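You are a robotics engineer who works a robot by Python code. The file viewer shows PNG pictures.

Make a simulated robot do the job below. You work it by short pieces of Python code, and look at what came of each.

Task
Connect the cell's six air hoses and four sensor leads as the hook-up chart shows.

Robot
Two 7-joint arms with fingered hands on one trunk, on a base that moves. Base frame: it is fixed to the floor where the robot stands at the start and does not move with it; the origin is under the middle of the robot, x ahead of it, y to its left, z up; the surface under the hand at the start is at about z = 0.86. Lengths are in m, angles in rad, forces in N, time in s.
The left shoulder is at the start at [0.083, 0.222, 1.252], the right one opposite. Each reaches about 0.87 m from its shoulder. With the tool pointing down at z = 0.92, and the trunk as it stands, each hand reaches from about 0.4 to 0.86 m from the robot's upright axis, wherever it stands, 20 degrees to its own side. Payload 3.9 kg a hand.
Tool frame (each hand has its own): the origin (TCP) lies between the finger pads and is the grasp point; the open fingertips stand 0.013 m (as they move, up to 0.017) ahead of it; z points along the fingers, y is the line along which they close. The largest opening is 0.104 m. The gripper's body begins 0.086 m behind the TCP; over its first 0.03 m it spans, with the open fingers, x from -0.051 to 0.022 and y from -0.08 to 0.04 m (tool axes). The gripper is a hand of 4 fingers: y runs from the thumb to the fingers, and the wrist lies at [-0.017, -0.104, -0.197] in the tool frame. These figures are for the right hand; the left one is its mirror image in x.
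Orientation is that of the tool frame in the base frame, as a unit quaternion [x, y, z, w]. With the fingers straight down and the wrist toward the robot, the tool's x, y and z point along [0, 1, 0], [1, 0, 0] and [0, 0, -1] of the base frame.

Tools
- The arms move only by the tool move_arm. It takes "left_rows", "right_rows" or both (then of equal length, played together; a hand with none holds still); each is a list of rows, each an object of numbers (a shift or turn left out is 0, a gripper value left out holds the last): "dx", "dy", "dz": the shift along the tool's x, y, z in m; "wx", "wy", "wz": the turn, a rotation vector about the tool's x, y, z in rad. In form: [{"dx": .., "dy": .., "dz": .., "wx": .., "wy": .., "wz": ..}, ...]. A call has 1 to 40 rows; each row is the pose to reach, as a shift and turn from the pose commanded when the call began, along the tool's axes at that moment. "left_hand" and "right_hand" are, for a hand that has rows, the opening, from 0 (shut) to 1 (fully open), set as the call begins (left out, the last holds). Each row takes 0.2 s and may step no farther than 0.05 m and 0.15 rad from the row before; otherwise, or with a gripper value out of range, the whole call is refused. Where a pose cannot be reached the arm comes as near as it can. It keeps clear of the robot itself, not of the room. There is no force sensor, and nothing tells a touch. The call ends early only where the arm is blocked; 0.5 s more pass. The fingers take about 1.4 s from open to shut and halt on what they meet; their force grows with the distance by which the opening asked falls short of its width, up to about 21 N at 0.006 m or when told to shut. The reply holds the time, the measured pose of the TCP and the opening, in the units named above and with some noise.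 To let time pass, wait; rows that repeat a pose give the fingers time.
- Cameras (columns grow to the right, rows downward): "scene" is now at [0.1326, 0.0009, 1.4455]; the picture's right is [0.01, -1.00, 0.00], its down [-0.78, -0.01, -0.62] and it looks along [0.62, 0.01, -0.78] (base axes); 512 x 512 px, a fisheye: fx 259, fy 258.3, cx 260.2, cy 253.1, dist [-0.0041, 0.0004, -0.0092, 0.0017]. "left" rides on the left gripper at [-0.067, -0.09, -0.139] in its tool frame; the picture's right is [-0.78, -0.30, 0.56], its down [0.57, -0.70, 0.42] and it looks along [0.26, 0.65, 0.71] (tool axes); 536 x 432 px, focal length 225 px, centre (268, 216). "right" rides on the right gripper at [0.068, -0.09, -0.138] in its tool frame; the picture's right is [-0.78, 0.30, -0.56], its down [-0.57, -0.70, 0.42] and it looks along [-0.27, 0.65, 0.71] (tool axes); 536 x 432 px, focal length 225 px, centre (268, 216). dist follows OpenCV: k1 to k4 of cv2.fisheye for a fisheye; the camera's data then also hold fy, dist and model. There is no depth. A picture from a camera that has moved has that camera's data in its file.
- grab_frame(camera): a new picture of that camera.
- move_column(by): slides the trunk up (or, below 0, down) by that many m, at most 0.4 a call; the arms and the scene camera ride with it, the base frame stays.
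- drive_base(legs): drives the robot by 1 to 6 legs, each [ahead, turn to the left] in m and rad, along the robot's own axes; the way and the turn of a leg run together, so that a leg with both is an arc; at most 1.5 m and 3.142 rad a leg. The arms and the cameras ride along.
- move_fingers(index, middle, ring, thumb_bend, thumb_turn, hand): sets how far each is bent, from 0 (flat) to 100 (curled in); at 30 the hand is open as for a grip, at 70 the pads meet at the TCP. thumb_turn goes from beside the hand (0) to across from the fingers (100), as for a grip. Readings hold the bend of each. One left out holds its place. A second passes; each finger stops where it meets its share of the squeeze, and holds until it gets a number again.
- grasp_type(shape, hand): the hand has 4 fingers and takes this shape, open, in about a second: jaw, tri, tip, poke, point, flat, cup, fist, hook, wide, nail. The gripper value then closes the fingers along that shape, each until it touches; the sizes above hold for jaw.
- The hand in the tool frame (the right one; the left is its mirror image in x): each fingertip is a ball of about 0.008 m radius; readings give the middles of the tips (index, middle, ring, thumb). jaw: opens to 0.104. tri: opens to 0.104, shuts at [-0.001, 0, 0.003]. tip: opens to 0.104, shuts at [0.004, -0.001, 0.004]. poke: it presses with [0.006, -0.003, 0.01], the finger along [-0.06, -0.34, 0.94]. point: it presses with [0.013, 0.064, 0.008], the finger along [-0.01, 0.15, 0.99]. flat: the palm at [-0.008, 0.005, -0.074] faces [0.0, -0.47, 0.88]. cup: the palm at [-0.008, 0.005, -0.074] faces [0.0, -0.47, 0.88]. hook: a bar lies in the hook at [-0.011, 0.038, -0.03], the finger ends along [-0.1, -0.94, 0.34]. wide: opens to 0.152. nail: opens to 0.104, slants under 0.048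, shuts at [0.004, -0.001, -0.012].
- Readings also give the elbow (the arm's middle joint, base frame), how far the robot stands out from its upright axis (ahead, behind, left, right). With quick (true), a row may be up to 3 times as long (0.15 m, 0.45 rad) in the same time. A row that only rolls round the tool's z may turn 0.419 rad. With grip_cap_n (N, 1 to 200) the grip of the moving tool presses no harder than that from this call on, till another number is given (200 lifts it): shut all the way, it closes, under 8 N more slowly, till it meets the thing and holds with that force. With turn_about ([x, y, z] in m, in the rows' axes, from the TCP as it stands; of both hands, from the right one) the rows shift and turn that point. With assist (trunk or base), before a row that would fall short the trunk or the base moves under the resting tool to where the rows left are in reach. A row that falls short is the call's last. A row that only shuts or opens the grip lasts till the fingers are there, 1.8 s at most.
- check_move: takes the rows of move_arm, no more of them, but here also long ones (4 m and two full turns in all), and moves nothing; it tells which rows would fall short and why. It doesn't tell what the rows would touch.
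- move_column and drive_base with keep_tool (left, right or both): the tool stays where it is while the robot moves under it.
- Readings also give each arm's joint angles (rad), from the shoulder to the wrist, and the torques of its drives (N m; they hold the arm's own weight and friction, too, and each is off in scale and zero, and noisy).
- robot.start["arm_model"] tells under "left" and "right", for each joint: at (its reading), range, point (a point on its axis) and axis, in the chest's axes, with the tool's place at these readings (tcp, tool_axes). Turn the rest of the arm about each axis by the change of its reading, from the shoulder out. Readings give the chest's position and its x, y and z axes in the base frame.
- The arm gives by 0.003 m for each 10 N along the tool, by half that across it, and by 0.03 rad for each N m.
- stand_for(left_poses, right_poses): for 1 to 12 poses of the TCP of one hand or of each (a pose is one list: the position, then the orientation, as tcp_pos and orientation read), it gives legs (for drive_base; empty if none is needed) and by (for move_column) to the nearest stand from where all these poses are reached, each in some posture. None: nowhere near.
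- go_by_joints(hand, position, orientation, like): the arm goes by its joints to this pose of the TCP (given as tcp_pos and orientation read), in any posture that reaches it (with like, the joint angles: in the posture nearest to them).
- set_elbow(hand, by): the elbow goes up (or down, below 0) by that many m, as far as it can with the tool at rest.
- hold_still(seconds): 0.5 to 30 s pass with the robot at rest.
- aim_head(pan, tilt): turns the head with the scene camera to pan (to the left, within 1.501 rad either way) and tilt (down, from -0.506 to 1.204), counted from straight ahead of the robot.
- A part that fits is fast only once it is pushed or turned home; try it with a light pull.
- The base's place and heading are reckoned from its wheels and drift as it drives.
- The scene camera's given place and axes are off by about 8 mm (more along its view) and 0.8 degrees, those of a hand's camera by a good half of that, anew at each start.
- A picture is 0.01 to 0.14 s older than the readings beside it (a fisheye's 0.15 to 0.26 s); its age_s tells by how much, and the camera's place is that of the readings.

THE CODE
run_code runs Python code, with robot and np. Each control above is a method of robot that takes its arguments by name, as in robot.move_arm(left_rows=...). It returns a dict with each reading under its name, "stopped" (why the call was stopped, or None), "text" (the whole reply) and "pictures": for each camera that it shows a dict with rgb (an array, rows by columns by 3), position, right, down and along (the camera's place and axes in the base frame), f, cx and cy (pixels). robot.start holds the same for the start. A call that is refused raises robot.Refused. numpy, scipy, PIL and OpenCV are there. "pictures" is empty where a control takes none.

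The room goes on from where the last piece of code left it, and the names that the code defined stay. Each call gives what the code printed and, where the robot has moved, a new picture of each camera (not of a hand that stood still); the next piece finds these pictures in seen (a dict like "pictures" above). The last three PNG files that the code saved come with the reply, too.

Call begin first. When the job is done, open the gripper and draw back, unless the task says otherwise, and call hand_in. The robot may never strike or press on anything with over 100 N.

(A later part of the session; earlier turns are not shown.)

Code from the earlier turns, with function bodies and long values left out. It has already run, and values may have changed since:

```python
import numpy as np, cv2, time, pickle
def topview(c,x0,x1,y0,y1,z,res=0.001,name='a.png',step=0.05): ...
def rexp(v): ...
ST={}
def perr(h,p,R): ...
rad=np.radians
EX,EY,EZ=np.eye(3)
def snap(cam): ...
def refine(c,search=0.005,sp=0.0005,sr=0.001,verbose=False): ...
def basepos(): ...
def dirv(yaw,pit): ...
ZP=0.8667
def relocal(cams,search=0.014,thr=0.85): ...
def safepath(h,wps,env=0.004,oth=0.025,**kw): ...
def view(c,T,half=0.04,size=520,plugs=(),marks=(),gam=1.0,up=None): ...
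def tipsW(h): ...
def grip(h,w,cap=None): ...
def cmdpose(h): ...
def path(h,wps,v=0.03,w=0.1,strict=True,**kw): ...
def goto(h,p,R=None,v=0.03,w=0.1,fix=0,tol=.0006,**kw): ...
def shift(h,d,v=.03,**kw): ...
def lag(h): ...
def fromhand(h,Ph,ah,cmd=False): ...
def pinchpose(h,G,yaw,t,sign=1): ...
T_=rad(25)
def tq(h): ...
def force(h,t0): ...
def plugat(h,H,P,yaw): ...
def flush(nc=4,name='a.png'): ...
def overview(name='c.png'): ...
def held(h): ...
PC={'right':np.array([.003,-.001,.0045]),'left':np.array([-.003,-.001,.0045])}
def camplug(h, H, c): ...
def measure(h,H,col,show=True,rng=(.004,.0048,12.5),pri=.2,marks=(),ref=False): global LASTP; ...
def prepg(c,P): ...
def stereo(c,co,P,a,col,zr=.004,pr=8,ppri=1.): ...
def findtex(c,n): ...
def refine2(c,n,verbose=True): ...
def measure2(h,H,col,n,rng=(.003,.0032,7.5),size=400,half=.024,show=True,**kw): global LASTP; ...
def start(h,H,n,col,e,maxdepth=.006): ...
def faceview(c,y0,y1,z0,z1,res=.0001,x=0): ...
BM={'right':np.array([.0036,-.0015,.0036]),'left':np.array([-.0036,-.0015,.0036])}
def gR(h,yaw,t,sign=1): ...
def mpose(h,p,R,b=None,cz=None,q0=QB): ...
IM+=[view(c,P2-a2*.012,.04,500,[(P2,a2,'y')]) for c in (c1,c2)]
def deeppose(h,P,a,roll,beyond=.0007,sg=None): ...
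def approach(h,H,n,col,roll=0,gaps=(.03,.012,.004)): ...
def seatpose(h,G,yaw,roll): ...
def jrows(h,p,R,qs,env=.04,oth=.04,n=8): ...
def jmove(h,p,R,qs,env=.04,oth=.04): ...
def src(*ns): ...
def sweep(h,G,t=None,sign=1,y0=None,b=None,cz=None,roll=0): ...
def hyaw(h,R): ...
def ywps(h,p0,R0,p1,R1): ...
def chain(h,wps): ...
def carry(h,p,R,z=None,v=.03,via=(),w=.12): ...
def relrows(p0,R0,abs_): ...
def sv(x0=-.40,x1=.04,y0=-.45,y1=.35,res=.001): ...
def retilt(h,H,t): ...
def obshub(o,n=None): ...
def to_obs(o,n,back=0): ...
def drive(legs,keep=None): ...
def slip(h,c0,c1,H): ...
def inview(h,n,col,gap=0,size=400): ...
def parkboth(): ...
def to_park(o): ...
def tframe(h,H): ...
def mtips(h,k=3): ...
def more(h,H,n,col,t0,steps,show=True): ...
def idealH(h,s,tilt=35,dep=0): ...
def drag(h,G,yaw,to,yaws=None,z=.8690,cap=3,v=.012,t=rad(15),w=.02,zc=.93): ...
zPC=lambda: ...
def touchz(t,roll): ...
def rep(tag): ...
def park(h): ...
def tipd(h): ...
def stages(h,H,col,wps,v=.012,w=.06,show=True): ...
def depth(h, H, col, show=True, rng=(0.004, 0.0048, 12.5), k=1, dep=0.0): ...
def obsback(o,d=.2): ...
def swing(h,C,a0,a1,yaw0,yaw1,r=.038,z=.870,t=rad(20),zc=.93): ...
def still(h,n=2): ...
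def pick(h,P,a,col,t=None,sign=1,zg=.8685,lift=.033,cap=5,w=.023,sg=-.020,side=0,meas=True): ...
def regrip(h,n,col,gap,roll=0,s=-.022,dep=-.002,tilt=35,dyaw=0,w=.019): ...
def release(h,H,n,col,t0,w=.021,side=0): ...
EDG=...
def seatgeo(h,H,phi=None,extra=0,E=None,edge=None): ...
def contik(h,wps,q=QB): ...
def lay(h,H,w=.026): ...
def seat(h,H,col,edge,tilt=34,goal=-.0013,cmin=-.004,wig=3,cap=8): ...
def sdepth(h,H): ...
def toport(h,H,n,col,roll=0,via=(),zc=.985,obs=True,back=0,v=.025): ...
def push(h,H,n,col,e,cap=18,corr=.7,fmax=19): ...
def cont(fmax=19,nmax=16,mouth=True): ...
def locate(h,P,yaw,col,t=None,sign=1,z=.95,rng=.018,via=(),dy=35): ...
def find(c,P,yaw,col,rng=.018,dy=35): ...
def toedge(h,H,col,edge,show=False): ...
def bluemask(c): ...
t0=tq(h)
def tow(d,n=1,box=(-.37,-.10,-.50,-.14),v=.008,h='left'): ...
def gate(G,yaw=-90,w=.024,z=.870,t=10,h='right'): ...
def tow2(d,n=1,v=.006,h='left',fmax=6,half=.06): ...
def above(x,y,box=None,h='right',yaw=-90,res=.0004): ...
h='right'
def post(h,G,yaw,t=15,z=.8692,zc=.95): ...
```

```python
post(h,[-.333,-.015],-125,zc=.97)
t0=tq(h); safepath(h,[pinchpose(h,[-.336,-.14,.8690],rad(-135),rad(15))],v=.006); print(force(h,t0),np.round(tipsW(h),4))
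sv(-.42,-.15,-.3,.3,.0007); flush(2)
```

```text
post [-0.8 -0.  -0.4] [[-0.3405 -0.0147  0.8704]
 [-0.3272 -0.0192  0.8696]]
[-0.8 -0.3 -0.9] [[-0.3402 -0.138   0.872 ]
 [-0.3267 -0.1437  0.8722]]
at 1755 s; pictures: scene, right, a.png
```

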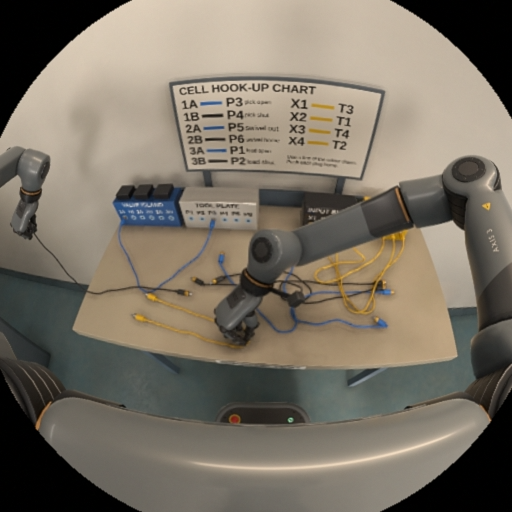

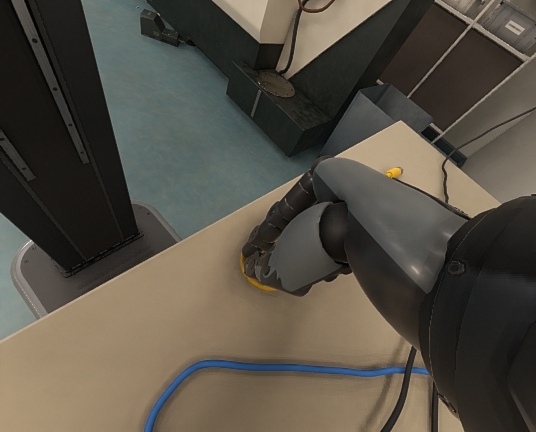

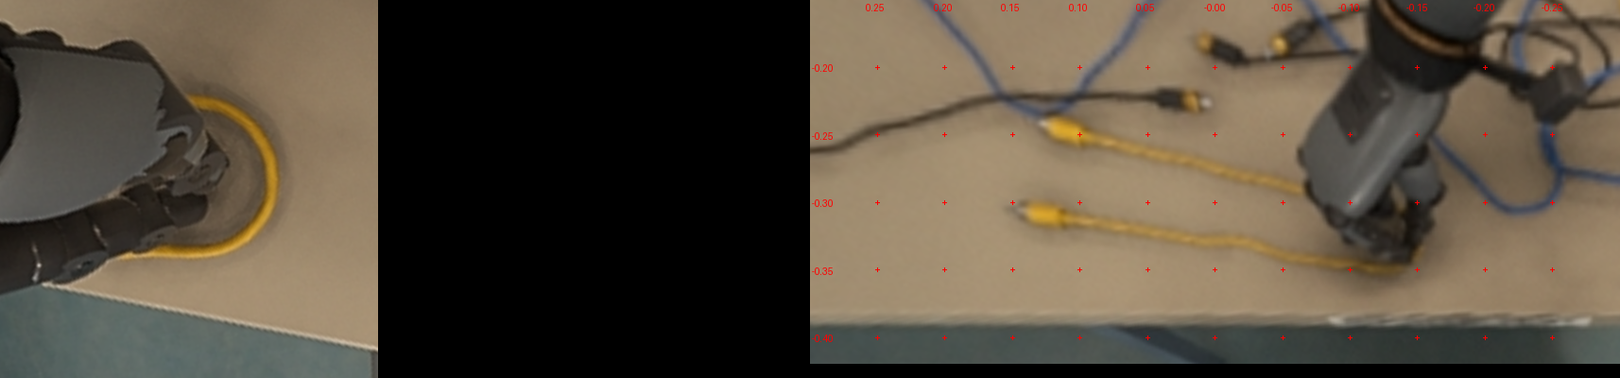

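```python
def slide(h,pts,yaw,t=15,z=.8695,box=(-.42,-.17,-.5,.2),v=.006):
    for G in pts:
        dz=np.clip(z-np.mean([q[2] for q in tipsW(h)]),-.003,.003); p0=cmdpose(h)[0]
        p,R=pinchpose(h,np.r_[G,z],rad(yaw),rad(t)); p[2]=p0[2]+.8*dz; t0=tq(h)
        safepath(h,[(np.r_[p0[:2]+(p-p0)[:2]*.1,p[2]],R),(p,R)],v=v); print(force(h,t0),np.round(np.mean(tipsW(h),0),4)); sv(*box,.001)
slide(h,[[-.34,-.21],[-.342,-.28]],-135); flush(2)
```

```text
[-1.6 -1.3 -5.3] [-0.3392 -0.2082  0.872 ]
[-1.  -1.7 -4.7] [-0.3411 -0.2773  0.8717]
at 1762 s; pictures: scene, right, a.png
```

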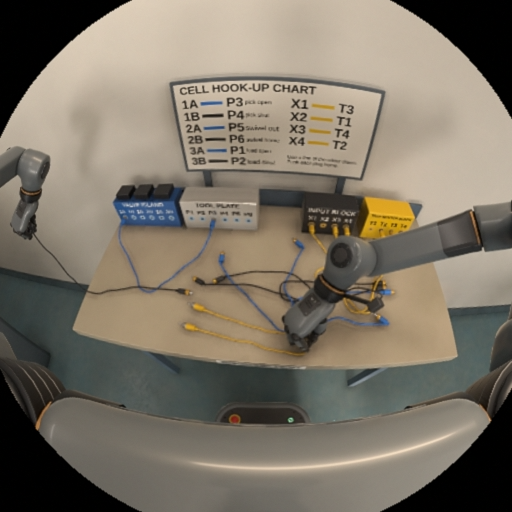

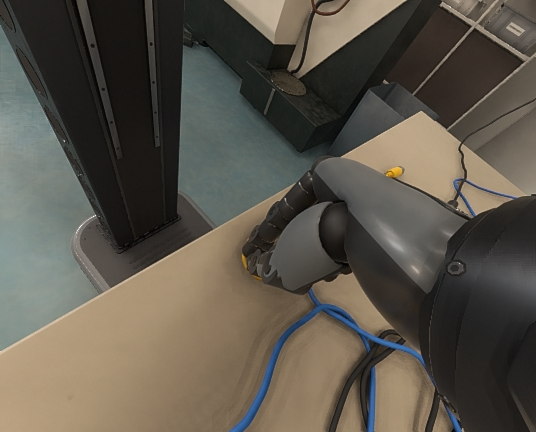

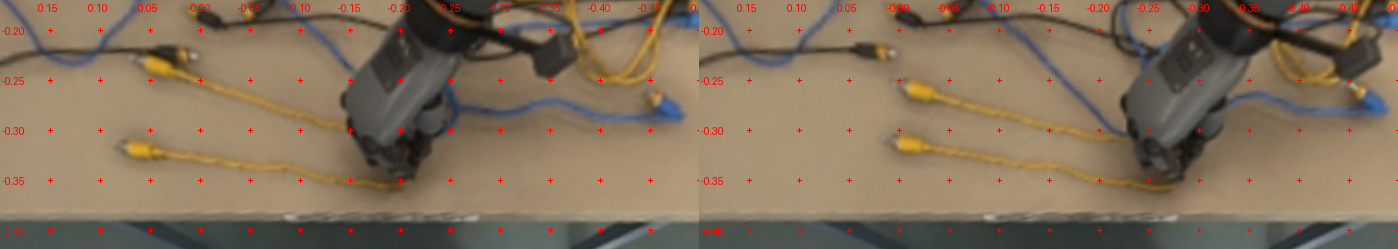

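```python
t0=tq(h); shift(h,[0,0,.004],v=.002); print(force(h,t0),np.round(np.mean(tipsW(h),0),4))
def slide(h,ds,box=(-.42,-.17,-.7,.0),v=.006):
    for d in ds:
        t0=tq(h); p0,R=cmdpose(h); safepath(h,[(p0+d,R)],v=v); print(force(h,t0),np.round(np.mean(tipsW(h),0),4),lag(h)); sv(*box,.001)
slide(h,[[0,-.07,0],[0,-.07,0]]); flush(2)
```

```text
[0.7 3.5 7.6] [-0.3398 -0.2815  0.873 ]
[-2.2 -0.8 -5.7] [-0.3405 -0.35    0.8727] [-0.9 -0.4 -2.1]
[0.7 0.7 3.2] [-0.3407 -0.4228  0.8727] [-0.5  1.7 -2.2]
at 1772 s; pictures: scene, right, a.png
```

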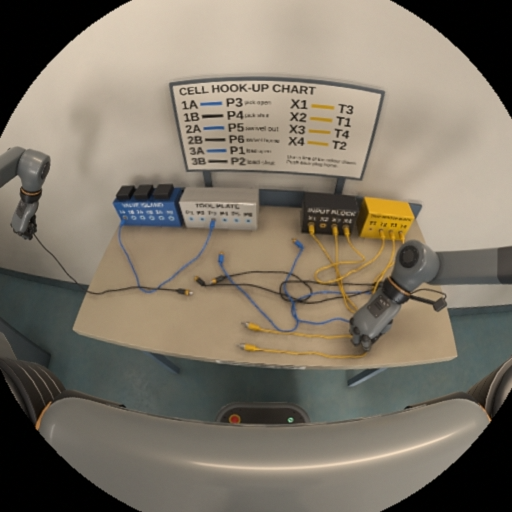

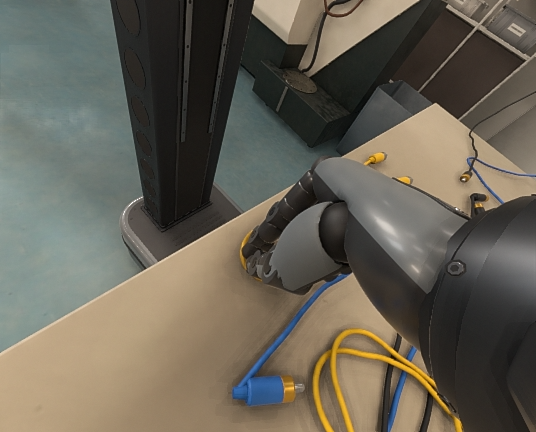

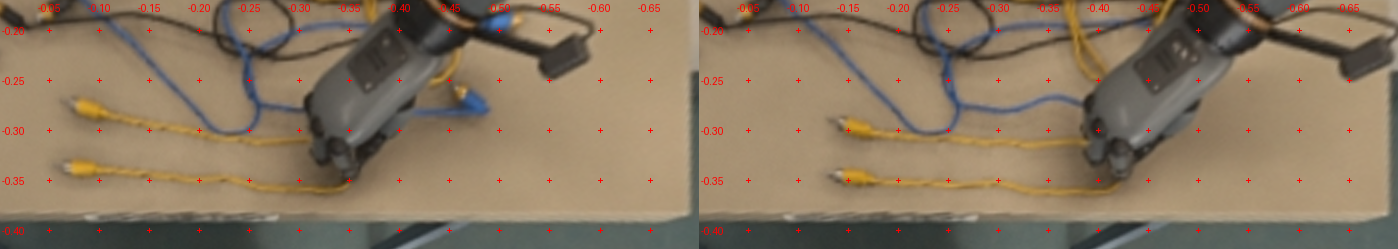

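```python
slide(h,[[0,-.05,0],[0,-.04,0]]); flush(2)
```

```text
[ 0.2 -1.9 -1.5] [-0.3418 -0.4703  0.8724] [ 0.1 -0.2 -1.7]
[-0.3  0.1  0.4] [-0.3397 -0.5104  0.872 ] [-1.6 -0.3 -1.6]
at 1780 s; pictures: scene, right, a.png
```

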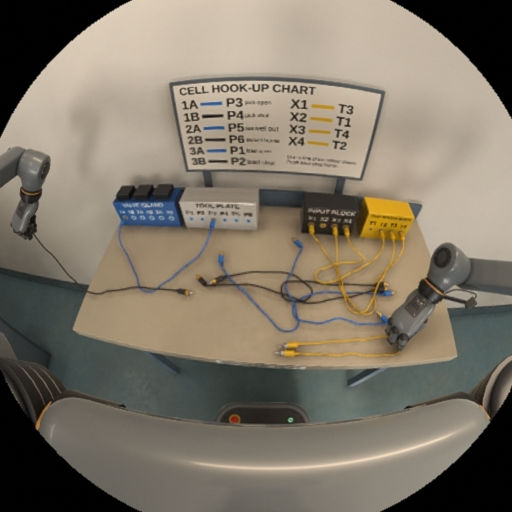

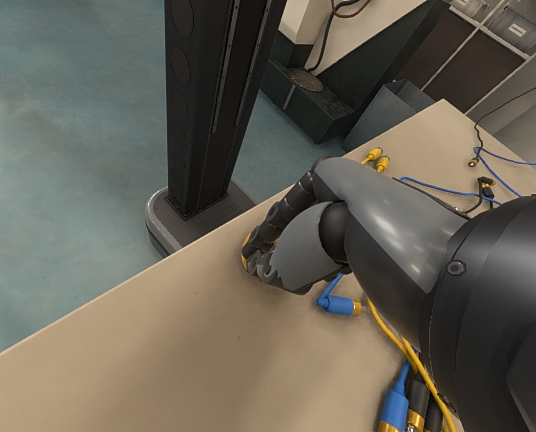

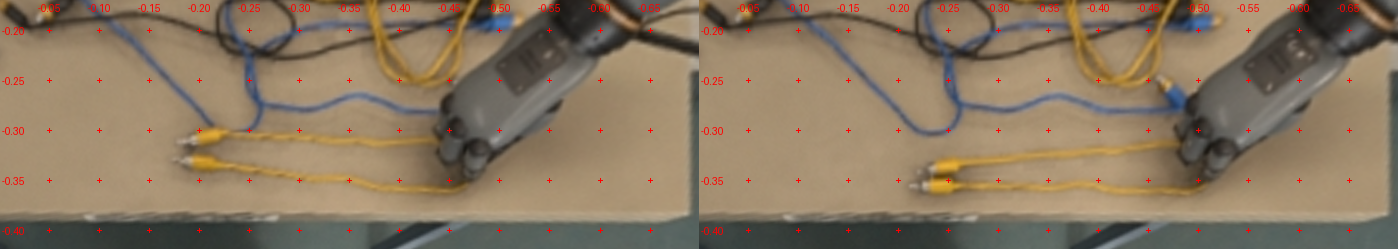

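```python
for d,dy in (([0,-.03,0],-15),([.003,-.04,0],-10)):
    p0,R0=cmdpose(h); C=p0+R0@PC[h]; R=rexp(EZ*rad(dy))@R0
    safepath(h,[(C+d-R@PC[h],R)],v=.005,w=.05); print(np.round(np.mean(tipsW(h),0),4),lag(h)); sv(-.42,-.17,-.7,0,.001)
flush(2)
```

```text
[-0.3415 -0.5416  0.8722] [-0.   0.8 -1.8]
[-0.3376 -0.5814  0.873 ] [-1.1  0.4 -2.6]
at 1784 s; pictures: scene, right, a.png
```

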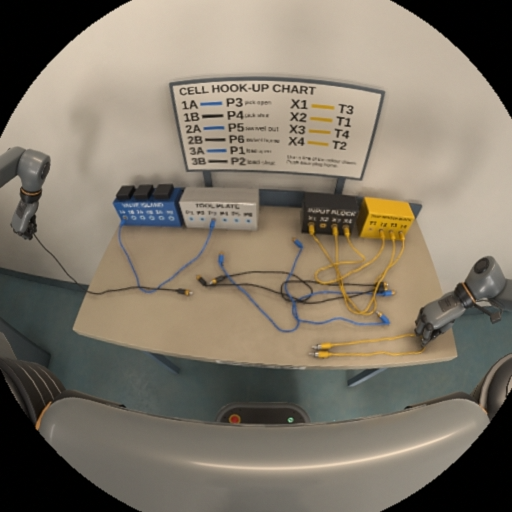

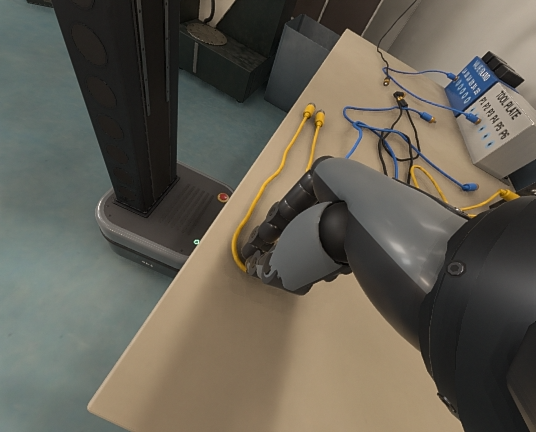

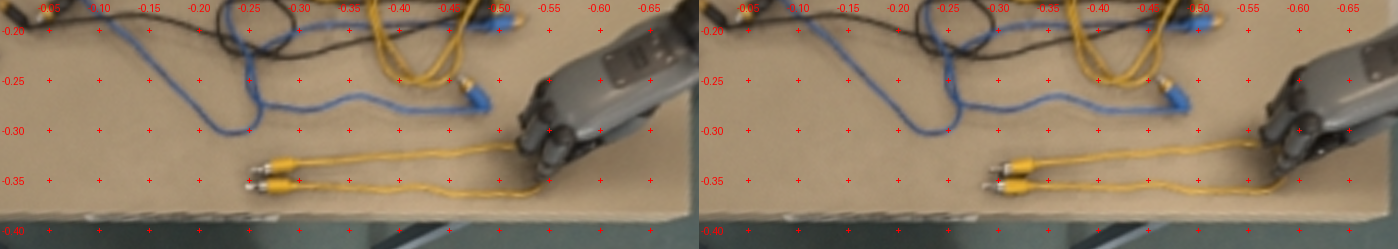

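```python
slide(h,[[.015,-.07,0]]); shift(h,[0,.006,0],v=.004); shift(h,[0,0,.06],v=.012); IM.clear()
carry('right',*park('right'),z=1.0,v=.05); grip(h,.026)
overview()
```

```text
[-0.1 -2.7  2.3] [-0.3222 -0.6523  0.8727] [-1.4  1.4 -2.3]
at 1797 s; pictures: scene, right, c.png
```

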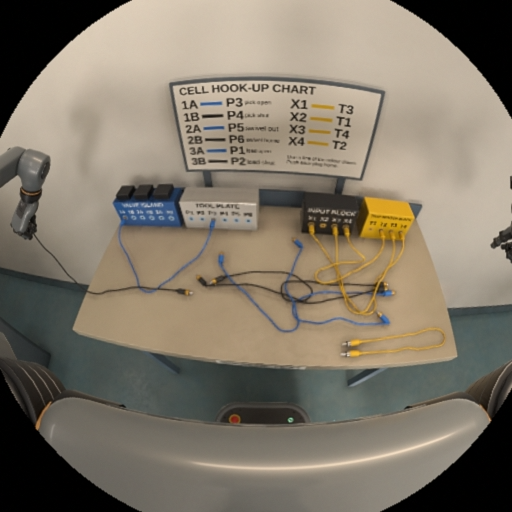

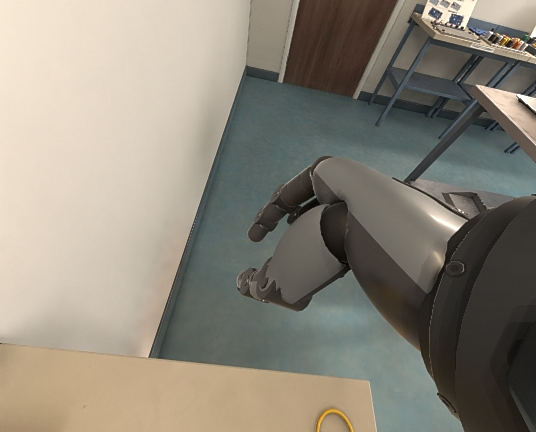

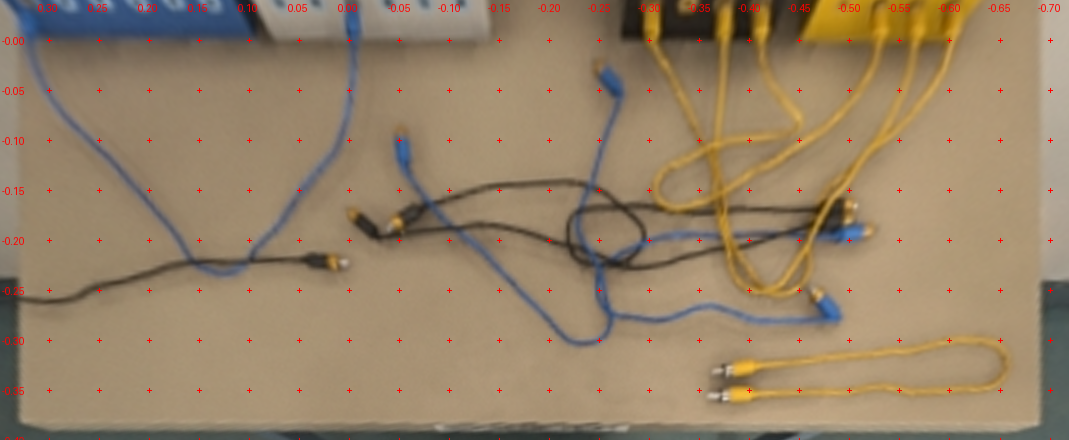

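```python
h='left'
for G,yw in (([-.19,.38,1.12],45),([-.15,.26,1.13],35),([-.13,.22,1.03],20),([-.13,.25,.94],10)):
    safepath(h,chain(h,[pinchpose(h,G,rad(yw),T_)]),v=.015,w=.06); print(tipd(h)); s=snap('scene'); IM.append(cv2.resize(s['rgb'][170:370,30:230],None,fx=2,fy=2,interpolation=cv2.INTER_CUBIC))
flush()
```

```text
12.1
12.1
12.1
12.1
at 1806 s; pictures: scene, left, a.png
```

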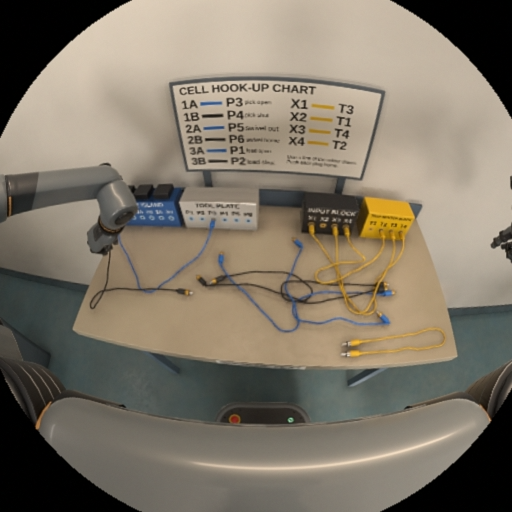

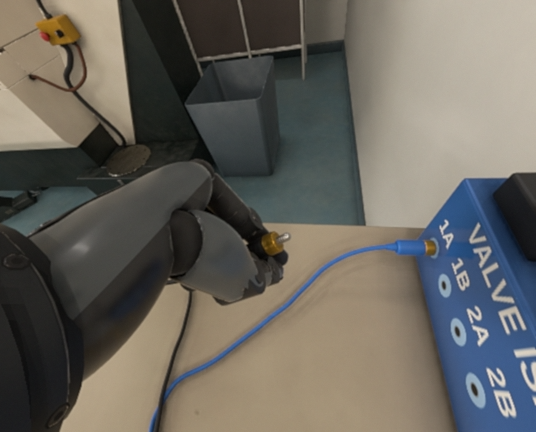

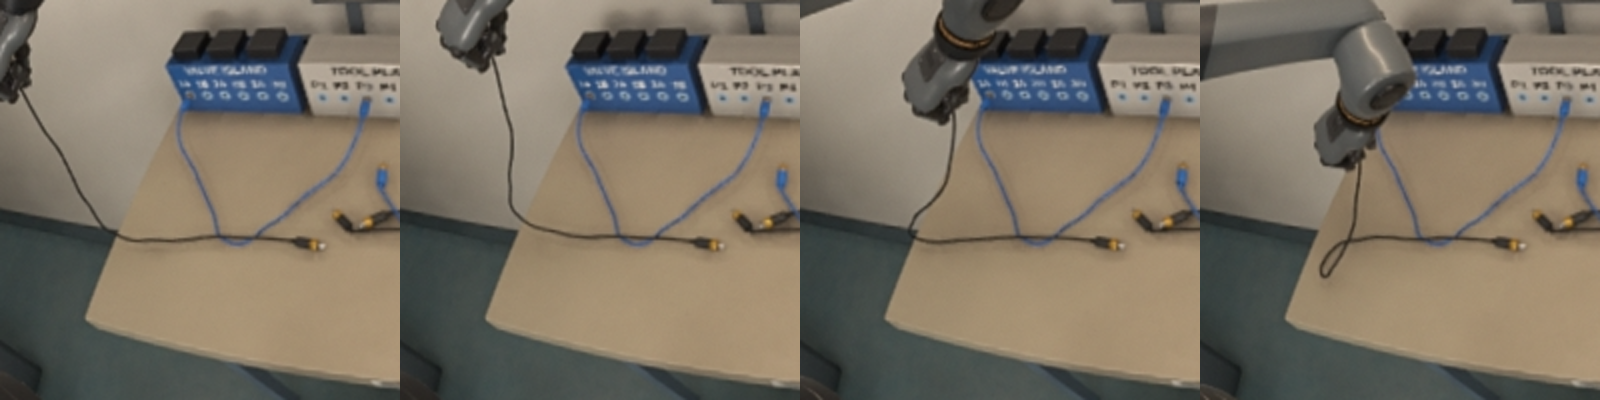

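```python
safepath(h,chain(h,[pinchpose(h,[-.175,.258,.90],rad(15),T_),pinchpose(h,[-.18,.258,.872],rad(15),T_)]),v=.008,w=.06)
print(np.round(tipsW(h),4),lag(h)); grip(h,.012); grip(h,.026); IM.append(view(snap(h),np.array([-.17,.258,.868]),.05,400))
shift(h,[0,0,.03],v=.01); c=snap(h); IM.append(np.array(topview(c,-.23,-.11,.19,.32,ZP,.0003,None,step=.02))); flush()
```

```text
[[-0.1772  0.2611  0.8739]
 [-0.1811  0.2498  0.8719]] [-0.9  0.9  0.3]
at 1812 s; pictures: scene, left, a.png
```

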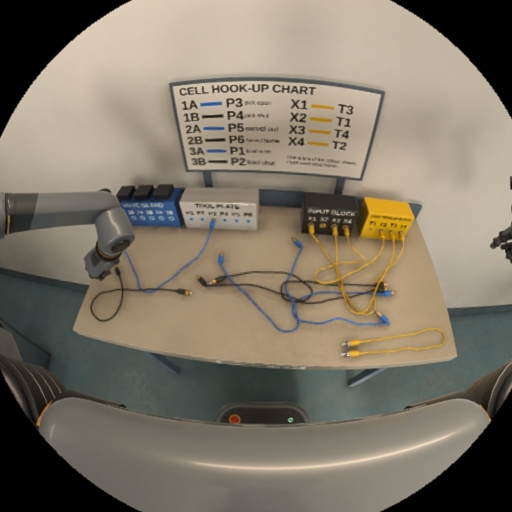

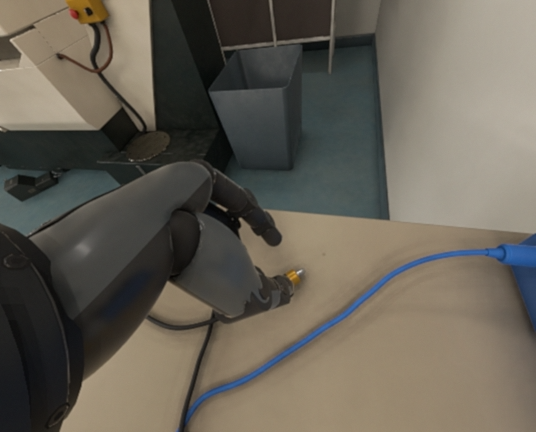

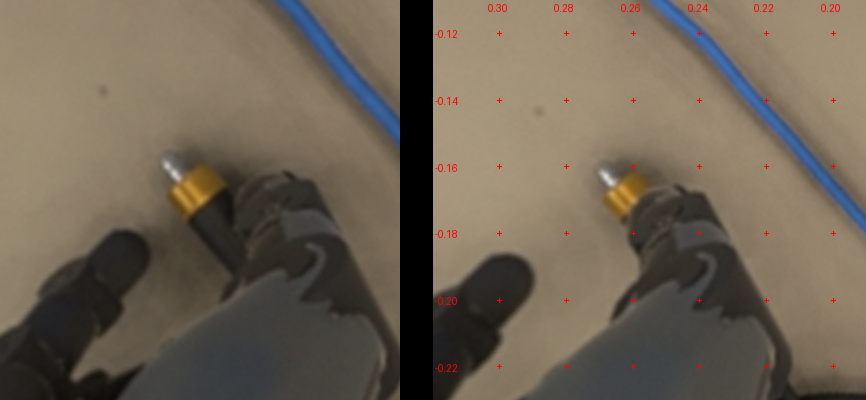

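```python
carry('left',*pinchpose('left',[-.12,.12,.95],rad(0),T_),z=.95,v=.04); still('left')
carry('right',*pinchpose('right',[-.12,-.33,.98],rad(0),T_),z=1.0,v=.04); still('right')
cs=relocal([snap('left'),snap('right')]); print(basepos())
```

```text
[['1B', '2A', '2B', '3A', '3B', 'P1'], ['X2']] [ 3.1  0.1 -1.8] cost 5.2
[['1B', '2A', '2B', '3A', '3B', 'P1'], ['X2']] [-0. -0. -0.] cost 5.1
(np.float64(-0.6494354192429406), np.float64(-0.20527976336586), np.float64(0.06891767150510583))
at 1818 s; pictures: scene, right, left
```

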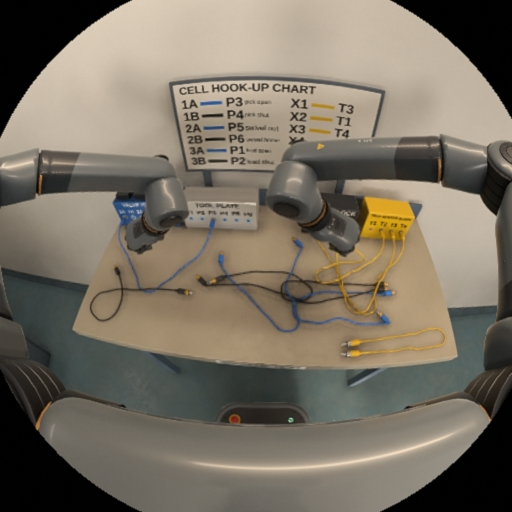

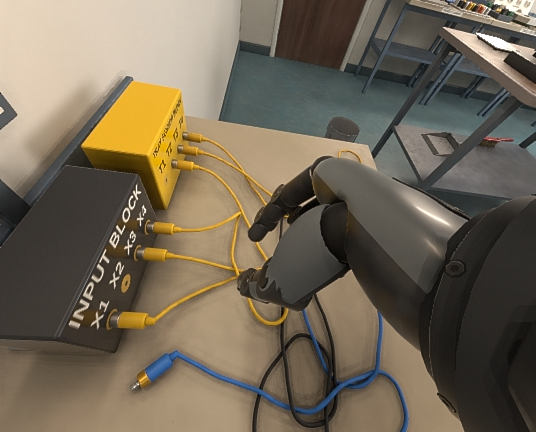

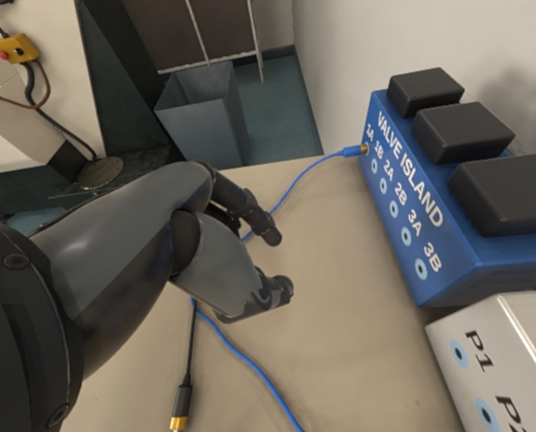

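```python
carry('right',*park('right'),z=1.0,v=.05)
def seat(h,H,col,edge,tilt=34,goal=-.0006,cmin=-.004,wig=3,cap=8):
    if tilt: H=retilt(h,H,rad(tilt))
    p,R,d,off,H2=seatgeo(h,H,edge=edge); n=R@tframe(h,H)[0]; E=np.array(EDG[edge][0]); ax=dirv(rad(EDG[edge][1]),0)
    safepath(h,[(p+d*.022,R)]); assert held(h)
    c=refine(snap(h)); Pc=camplug(h,H,c)[0]; p=p-np.clip(Pc-fromhand(h,*H)[0],-.002,.002)
    u=max(off,.002)+.004; goto(h,p+d*u,R,v=.006); e=perr(h,p+d*u,R)[0]; bias=.8*e
    u-=.0015; goto(h,p+bias+d*u,R,v=.002); t0=tq(h); c0=snap(h)
    u=0.0012; goto(h,p+bias+d*u,R,v=.0015); grip(h,0,cap=2); print('off %.1f'%(off*1000))
    e=perr(h,p,R)[0]; bias=bias+.4*(e-d*(e@d)-ax*(e@ax)); Fm=0
    while True:
        pc=p+bias+d*u; C=pc+R@BM[h]; W=[rexp(n*rad(w)) for w in (wig,-wig,0)]
        path(h,[(pc,R)]+[(C+Qw@(pc-C),Qw@R) for Qw in W],v=.001,w=.06)
        e=perr(h,p,R)[0]; rem=-e@d; c=snap(h); s=slip(h,c0,c,H); F=force(h,t0); Fd=max(-F@d,0); un=rem+.0003*Fd; lat=e-d*(e@d)-ax*(e@ax)
        print('  cmd %.1f at %.1f unl %.1f'%(u*1000,rem*1000,un*1000),'lat',(lat*1000).round(1),'F',F,'%.1f'%Fd,'slip %.1f %.1f (%.2f)'%(s[0]*1000,s[1]*1000,s[2]),tipd(h))
        if un<goal or rem<-.0007 or (Fm-Fd>2.5 and rem<.001) or (abs(s[1])>.0019 and rem<.001) or u<=cmin+1e-5 or np.linalg.norm(F)>15: break
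        Fm=max(Fm,Fd); u=max(u-(.001 if u>0 else .0007),cmin); bias=bias+.5*lat
    IM.append(view(c,E+ax*.008,.03,400,[fromhand(h,*H2)+(col,)],[E]))
    shift(h,d*max(rem-u-.0005,0),v=.002); grip(h,0,cap=cap); shift(h,d*.02,v=.006); print('seated',tipd(h),ST[h+'_gripper_width'])
    return H2
h='left'; col='k'
P,a,ok=locate(h,[-.169,.264],rad(35),col,z=.93); print(ok); flush()
```

```text
edge ds 0.5 dy 1.1 dyaw -0.6 score 0.77
located [-0.1702  0.2627] yaw 44.3 coarse 0.156 fit 0.234 moved 0.3 mm
True
at 1823 s; pictures: scene, right, left, a.png
```

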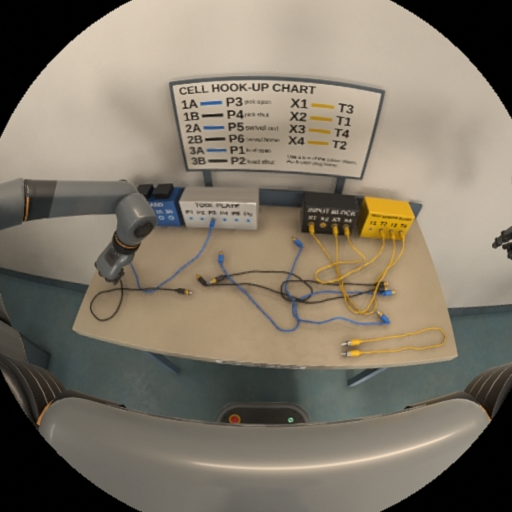

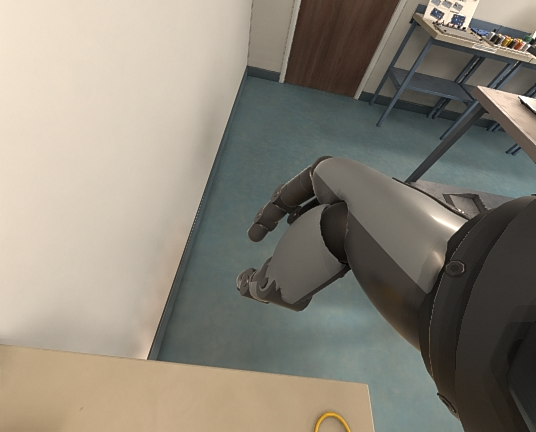

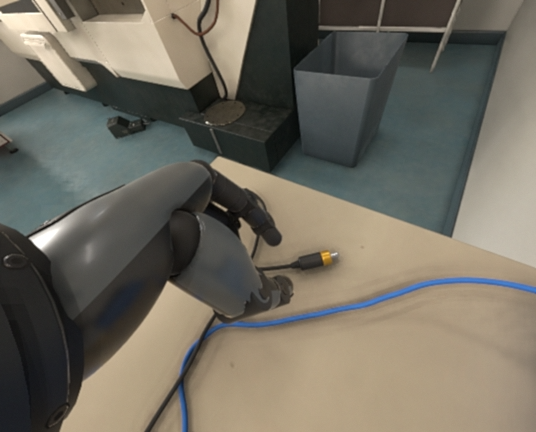

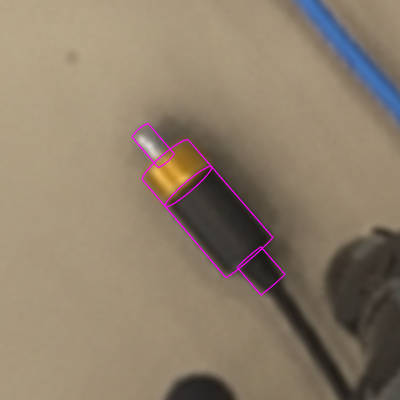

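```python
H=pick(h,P,a,col,lift=.015)
if held(h) and tipd(h)>23:
    stages(h,H,col,[plugat(h,H,[-.16,.28,.885],rad(0))])
    toedge(h,H,col,'Ll',show=True)
flush()
```

```text
down [-0.2  0.5 -0.3] [ 0.4  0.2 -1.1] closed 0.0064 24.4 -3.0 | 0.0059 24.4 -3.4 | 0.0059 24.4 -2.5 | 0.0043 24.5 -0.7 | 0.0045 24.5 0.3 | up 0.0045 24.5
edge ds -0.5 dy -0.7 dyaw -5.6 score 0.78
off by height 3.7
 at [-0.184  0.279  0.89 ] tips 24.5 0.0045 [-0.11 -0.44  0.94]
 at [-0.175  0.317  0.9  ] tips 24.5 0.0045 [ 0.01 -0.01  1.  ]
 at [-0.175  0.355  0.884] tips 24.5 0.0046 [ 0.14 -1.99  0.94]
no ports
at 1839 s; pictures: scene, left, a.png
```

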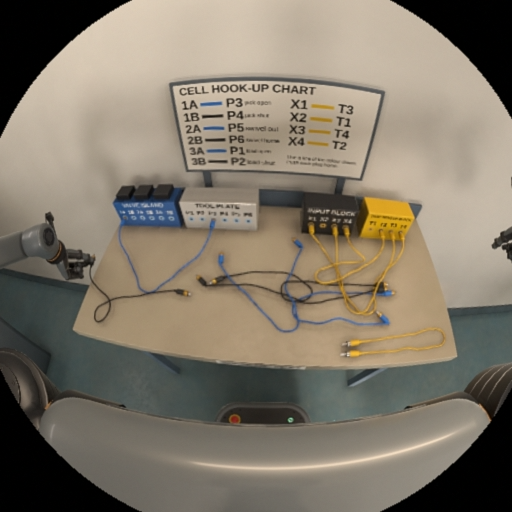

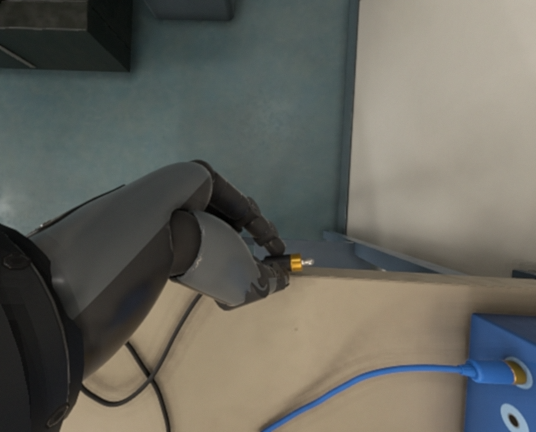

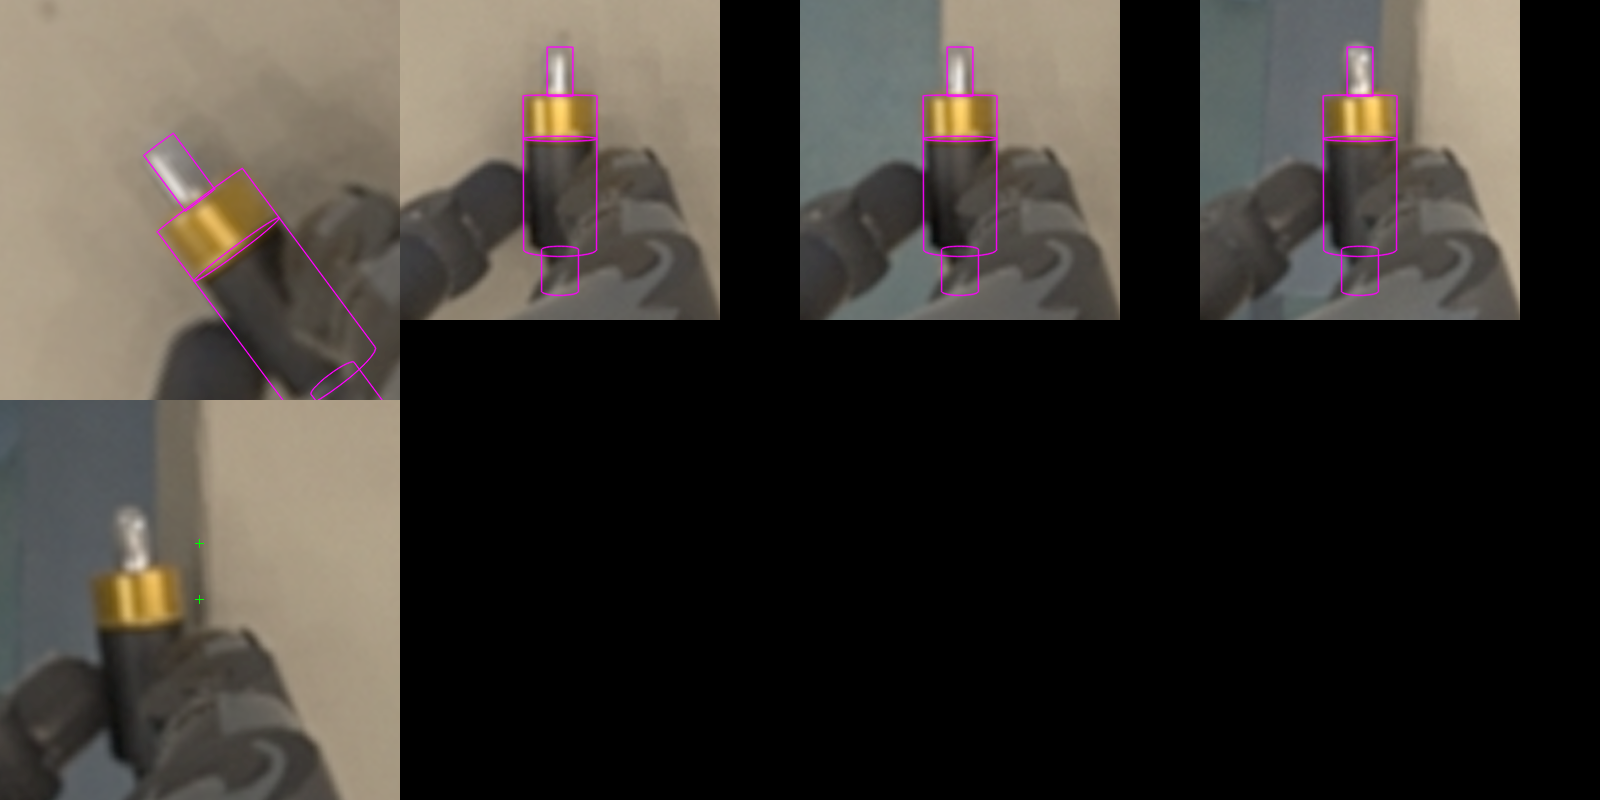

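```python
EDG['Ll']=([-0.17,0.3362,0.86],0,38)
H=seat(h,H,col,'Ll'); H=measure(h,H,col); flush()
```

```text
off 3.6
  cmd 1.2 at 1.5 unl 2.1 lat [ 0.   1.8 -1.4] F [ 0.6  1.1 -3.1] 1.8 slip -1.0 -0.1 (0.99) 26.0
  cmd 0.2 at -0.4 unl -0.4 lat [ 0.   2.1 -1.7] F [-0.3  2.4 -0.4] 0.0 slip -0.9 0.7 (0.99) 26.0
  cmd -0.8 at -2.6 unl -2.6 lat [-0.  -2.4  1.9] F [1.1 0.4 2.4] 0.0 slip -0.8 4.0 (0.97) 25.8
seated 24.2 0.0032
edge ds 0.1 dy 1.7 dyaw 3.6 score 0.81
at 1852 s; pictures: scene, left, a.png
```

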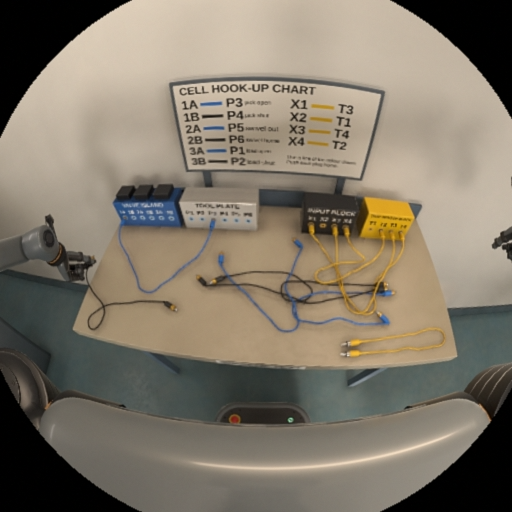

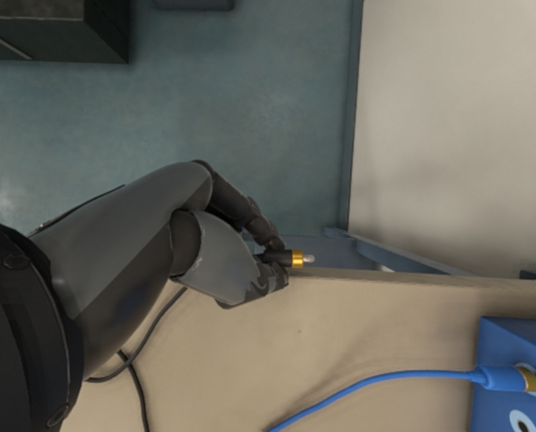

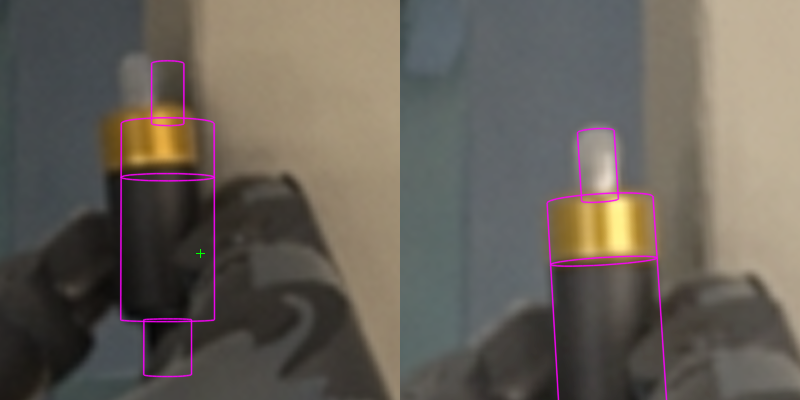

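```python
n='1B'; print(tipd(h)); p0,R0=cmdpose(h)
H=toport(h,H,n,col,roll=-10,via=[(p0+[0,0,.06],R0)],zc=.96); print(tipd(h)); flush()
```

```text
24.2
sim left: env -0.036 other 0.767 jmar 0.03 err 0.0797 [ 0.72  0.72 -2.48  0.26  1.49  1.98 -1.66]
left hand would fall short: row 5, 6, 7 (row 5: joint 3, 6 at its end (1 is at the shoulder); short by 0.025 m and 0.436 rad; the last pose is in reach with the trunk moved by -0.2 m; with assist the robot looks for a place from which the rows are in reach)
Traceback (most recent call last):
  File "code259", line 2, in <module>
    H=toport(h,H,n,col,roll=-10,via=[(p0+[0,0,.06],R0)],zc=.96); print(tipd(h)); flush()
  File "code203", line 26, in toport
    safepath(h,chain(h,wps),v=v); assert held(h)
    ~~~~~~~~^^^^^^^^^^^^^^^^^^^^
  File "code30", line 11, in safepath
    simpath(h,wps); print(t); raise Stop('path refused')
                              ^^^^^^^^^^^^^^^^^^^^^^^^^^
Stop: path refused
at 1852 s; pictures: scene
```

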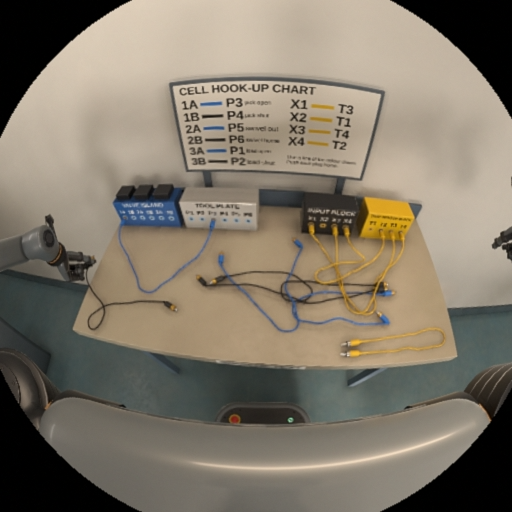

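```python
roll=rad(-10)
H=toport(h,H,n,col,roll=roll,via=[(p0+[0,0,.06],R0)],zc=.96); print(tipd(h)); flush()
```

```text
posture differs [-0.02  1.67 -0.53  1.91  0.62  1.19  0.26] [1.422, 1.806, -2.138, 1.969, 0.803, 1.34, 0.075]
ref 3 None [-1.2  0.4  0.3  0.7  0.6 -0.1] | edge ds -0.5 dy 0.3 dyaw -3.1 score 0.82
stereo dz 2.0 dpitch -0.8  scores 0.61 0.75
   tip-port mm [-51.2  -1.7   3. ] angles [-2.5 -0.9] lag [-0.4 -0.2 -0.9]
ref 3 None [ 0.3  0.2  0.6  0.3 -0.3 -0.4] | edge ds -0.0 dy 0.8 dyaw -3.3 score 0.81
stereo dz 0.1 dpitch 0.3  scores 0.60 0.82
   tip-port mm [-42.3  -0.8   1.3] angles [-3.   0.4] lag [ 0.4  0.2 -0.3]
DEPTH -3.3 side 1.1 s -18.7 tilt 31 tips 24.0
24.0
at 1868 s; pictures: scene, right, left, a.png
```

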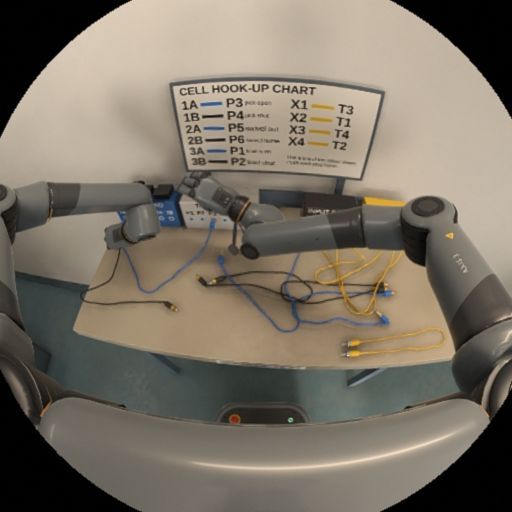

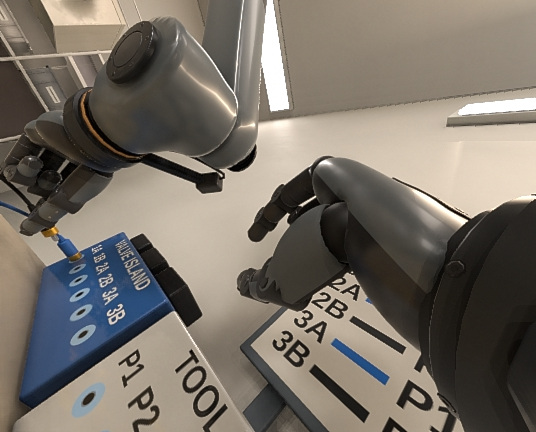

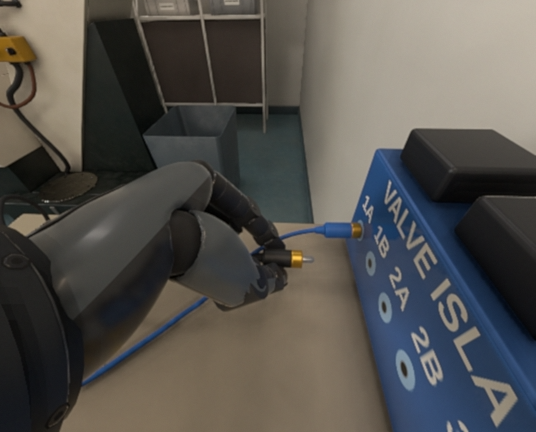

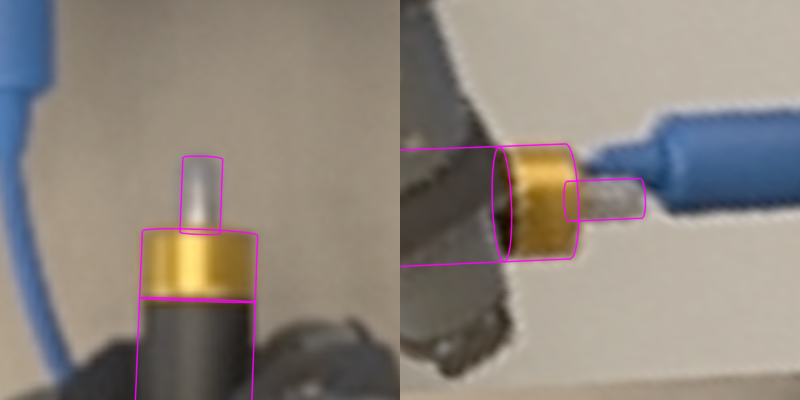

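```python
grip(h,0,cap=11); print(tipd(h))
H,e=approach(h,H,n,col,roll=roll); print(tipd(h)); sdepth(h,H); flush()
```

```text
22.4
ref 3 None [-0.7 -0.2  1.   0.1  0.2  0.4] | edge ds -0.1 dy 0.5 dyaw -0.7 score 0.82
stereo dz 1.9 dpitch 0.4  scores 0.62 0.75
   tip-port mm [-30.5  -2.3   3.9] angles [-1.   0.2] lag [0.3 0.4 0.1]
ref 1 0.71 [-0.9  0.3  0.1  0.2  0.4  0.4] | edge ds -0.2 dy 0.1 dyaw 0.4 score 0.78
stereo dz 0.7 dpitch 0.9  scores 0.58 0.63
   tip-port mm [-10.9  -0.   -0.2] angles [0.2 1. ] lag [-0.9  0.9 -0.6]
ref 1 0.57 [-0.8  0.4  0.3  0.3  0.3  0.4] | edge ds -0.2 dy 0.1 dyaw 0.5 score 0.78
stereo dz 0.6 dpitch 1.0  scores 0.57 0.44
   tip-port mm [-4.8 -0.4  0.2] angles [-0.3  1.5] lag [-0.9  1.2  0.7]
22.4
DEPTH -5.7 side 1.1 s -19.1 tilt 30 tips 22.4
at 1873 s; pictures: scene, left, a.png
```

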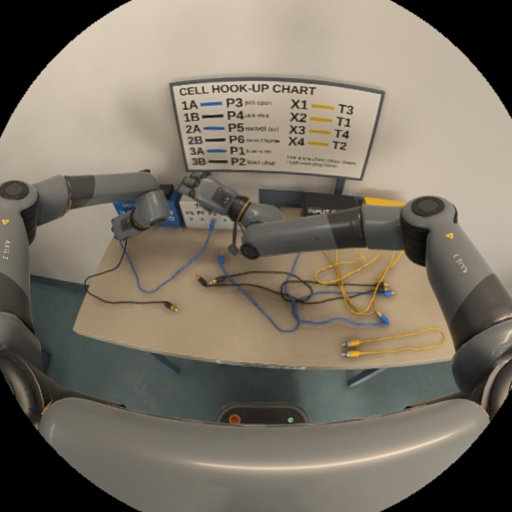

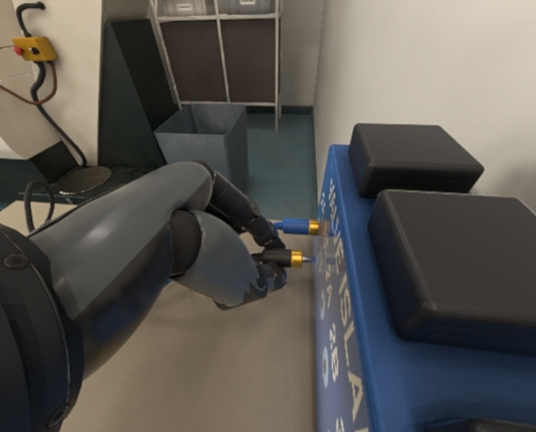

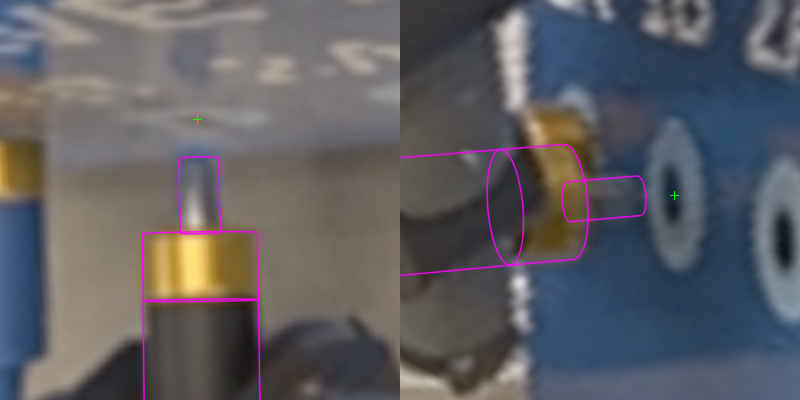

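```python
home,t0=push(h,H,n,col,e,cap=None); print(home,tipd(h)); flush()
```

```text
gap 14.0 side -2.3 slip 5.3 (0.64) lag [-1.   0.3 -1.5] F [ 0.8  0.7 -0.2]
plug moved
no refs 0.47
False 14.2
at 1874 s; pictures: scene, left, a.png
```

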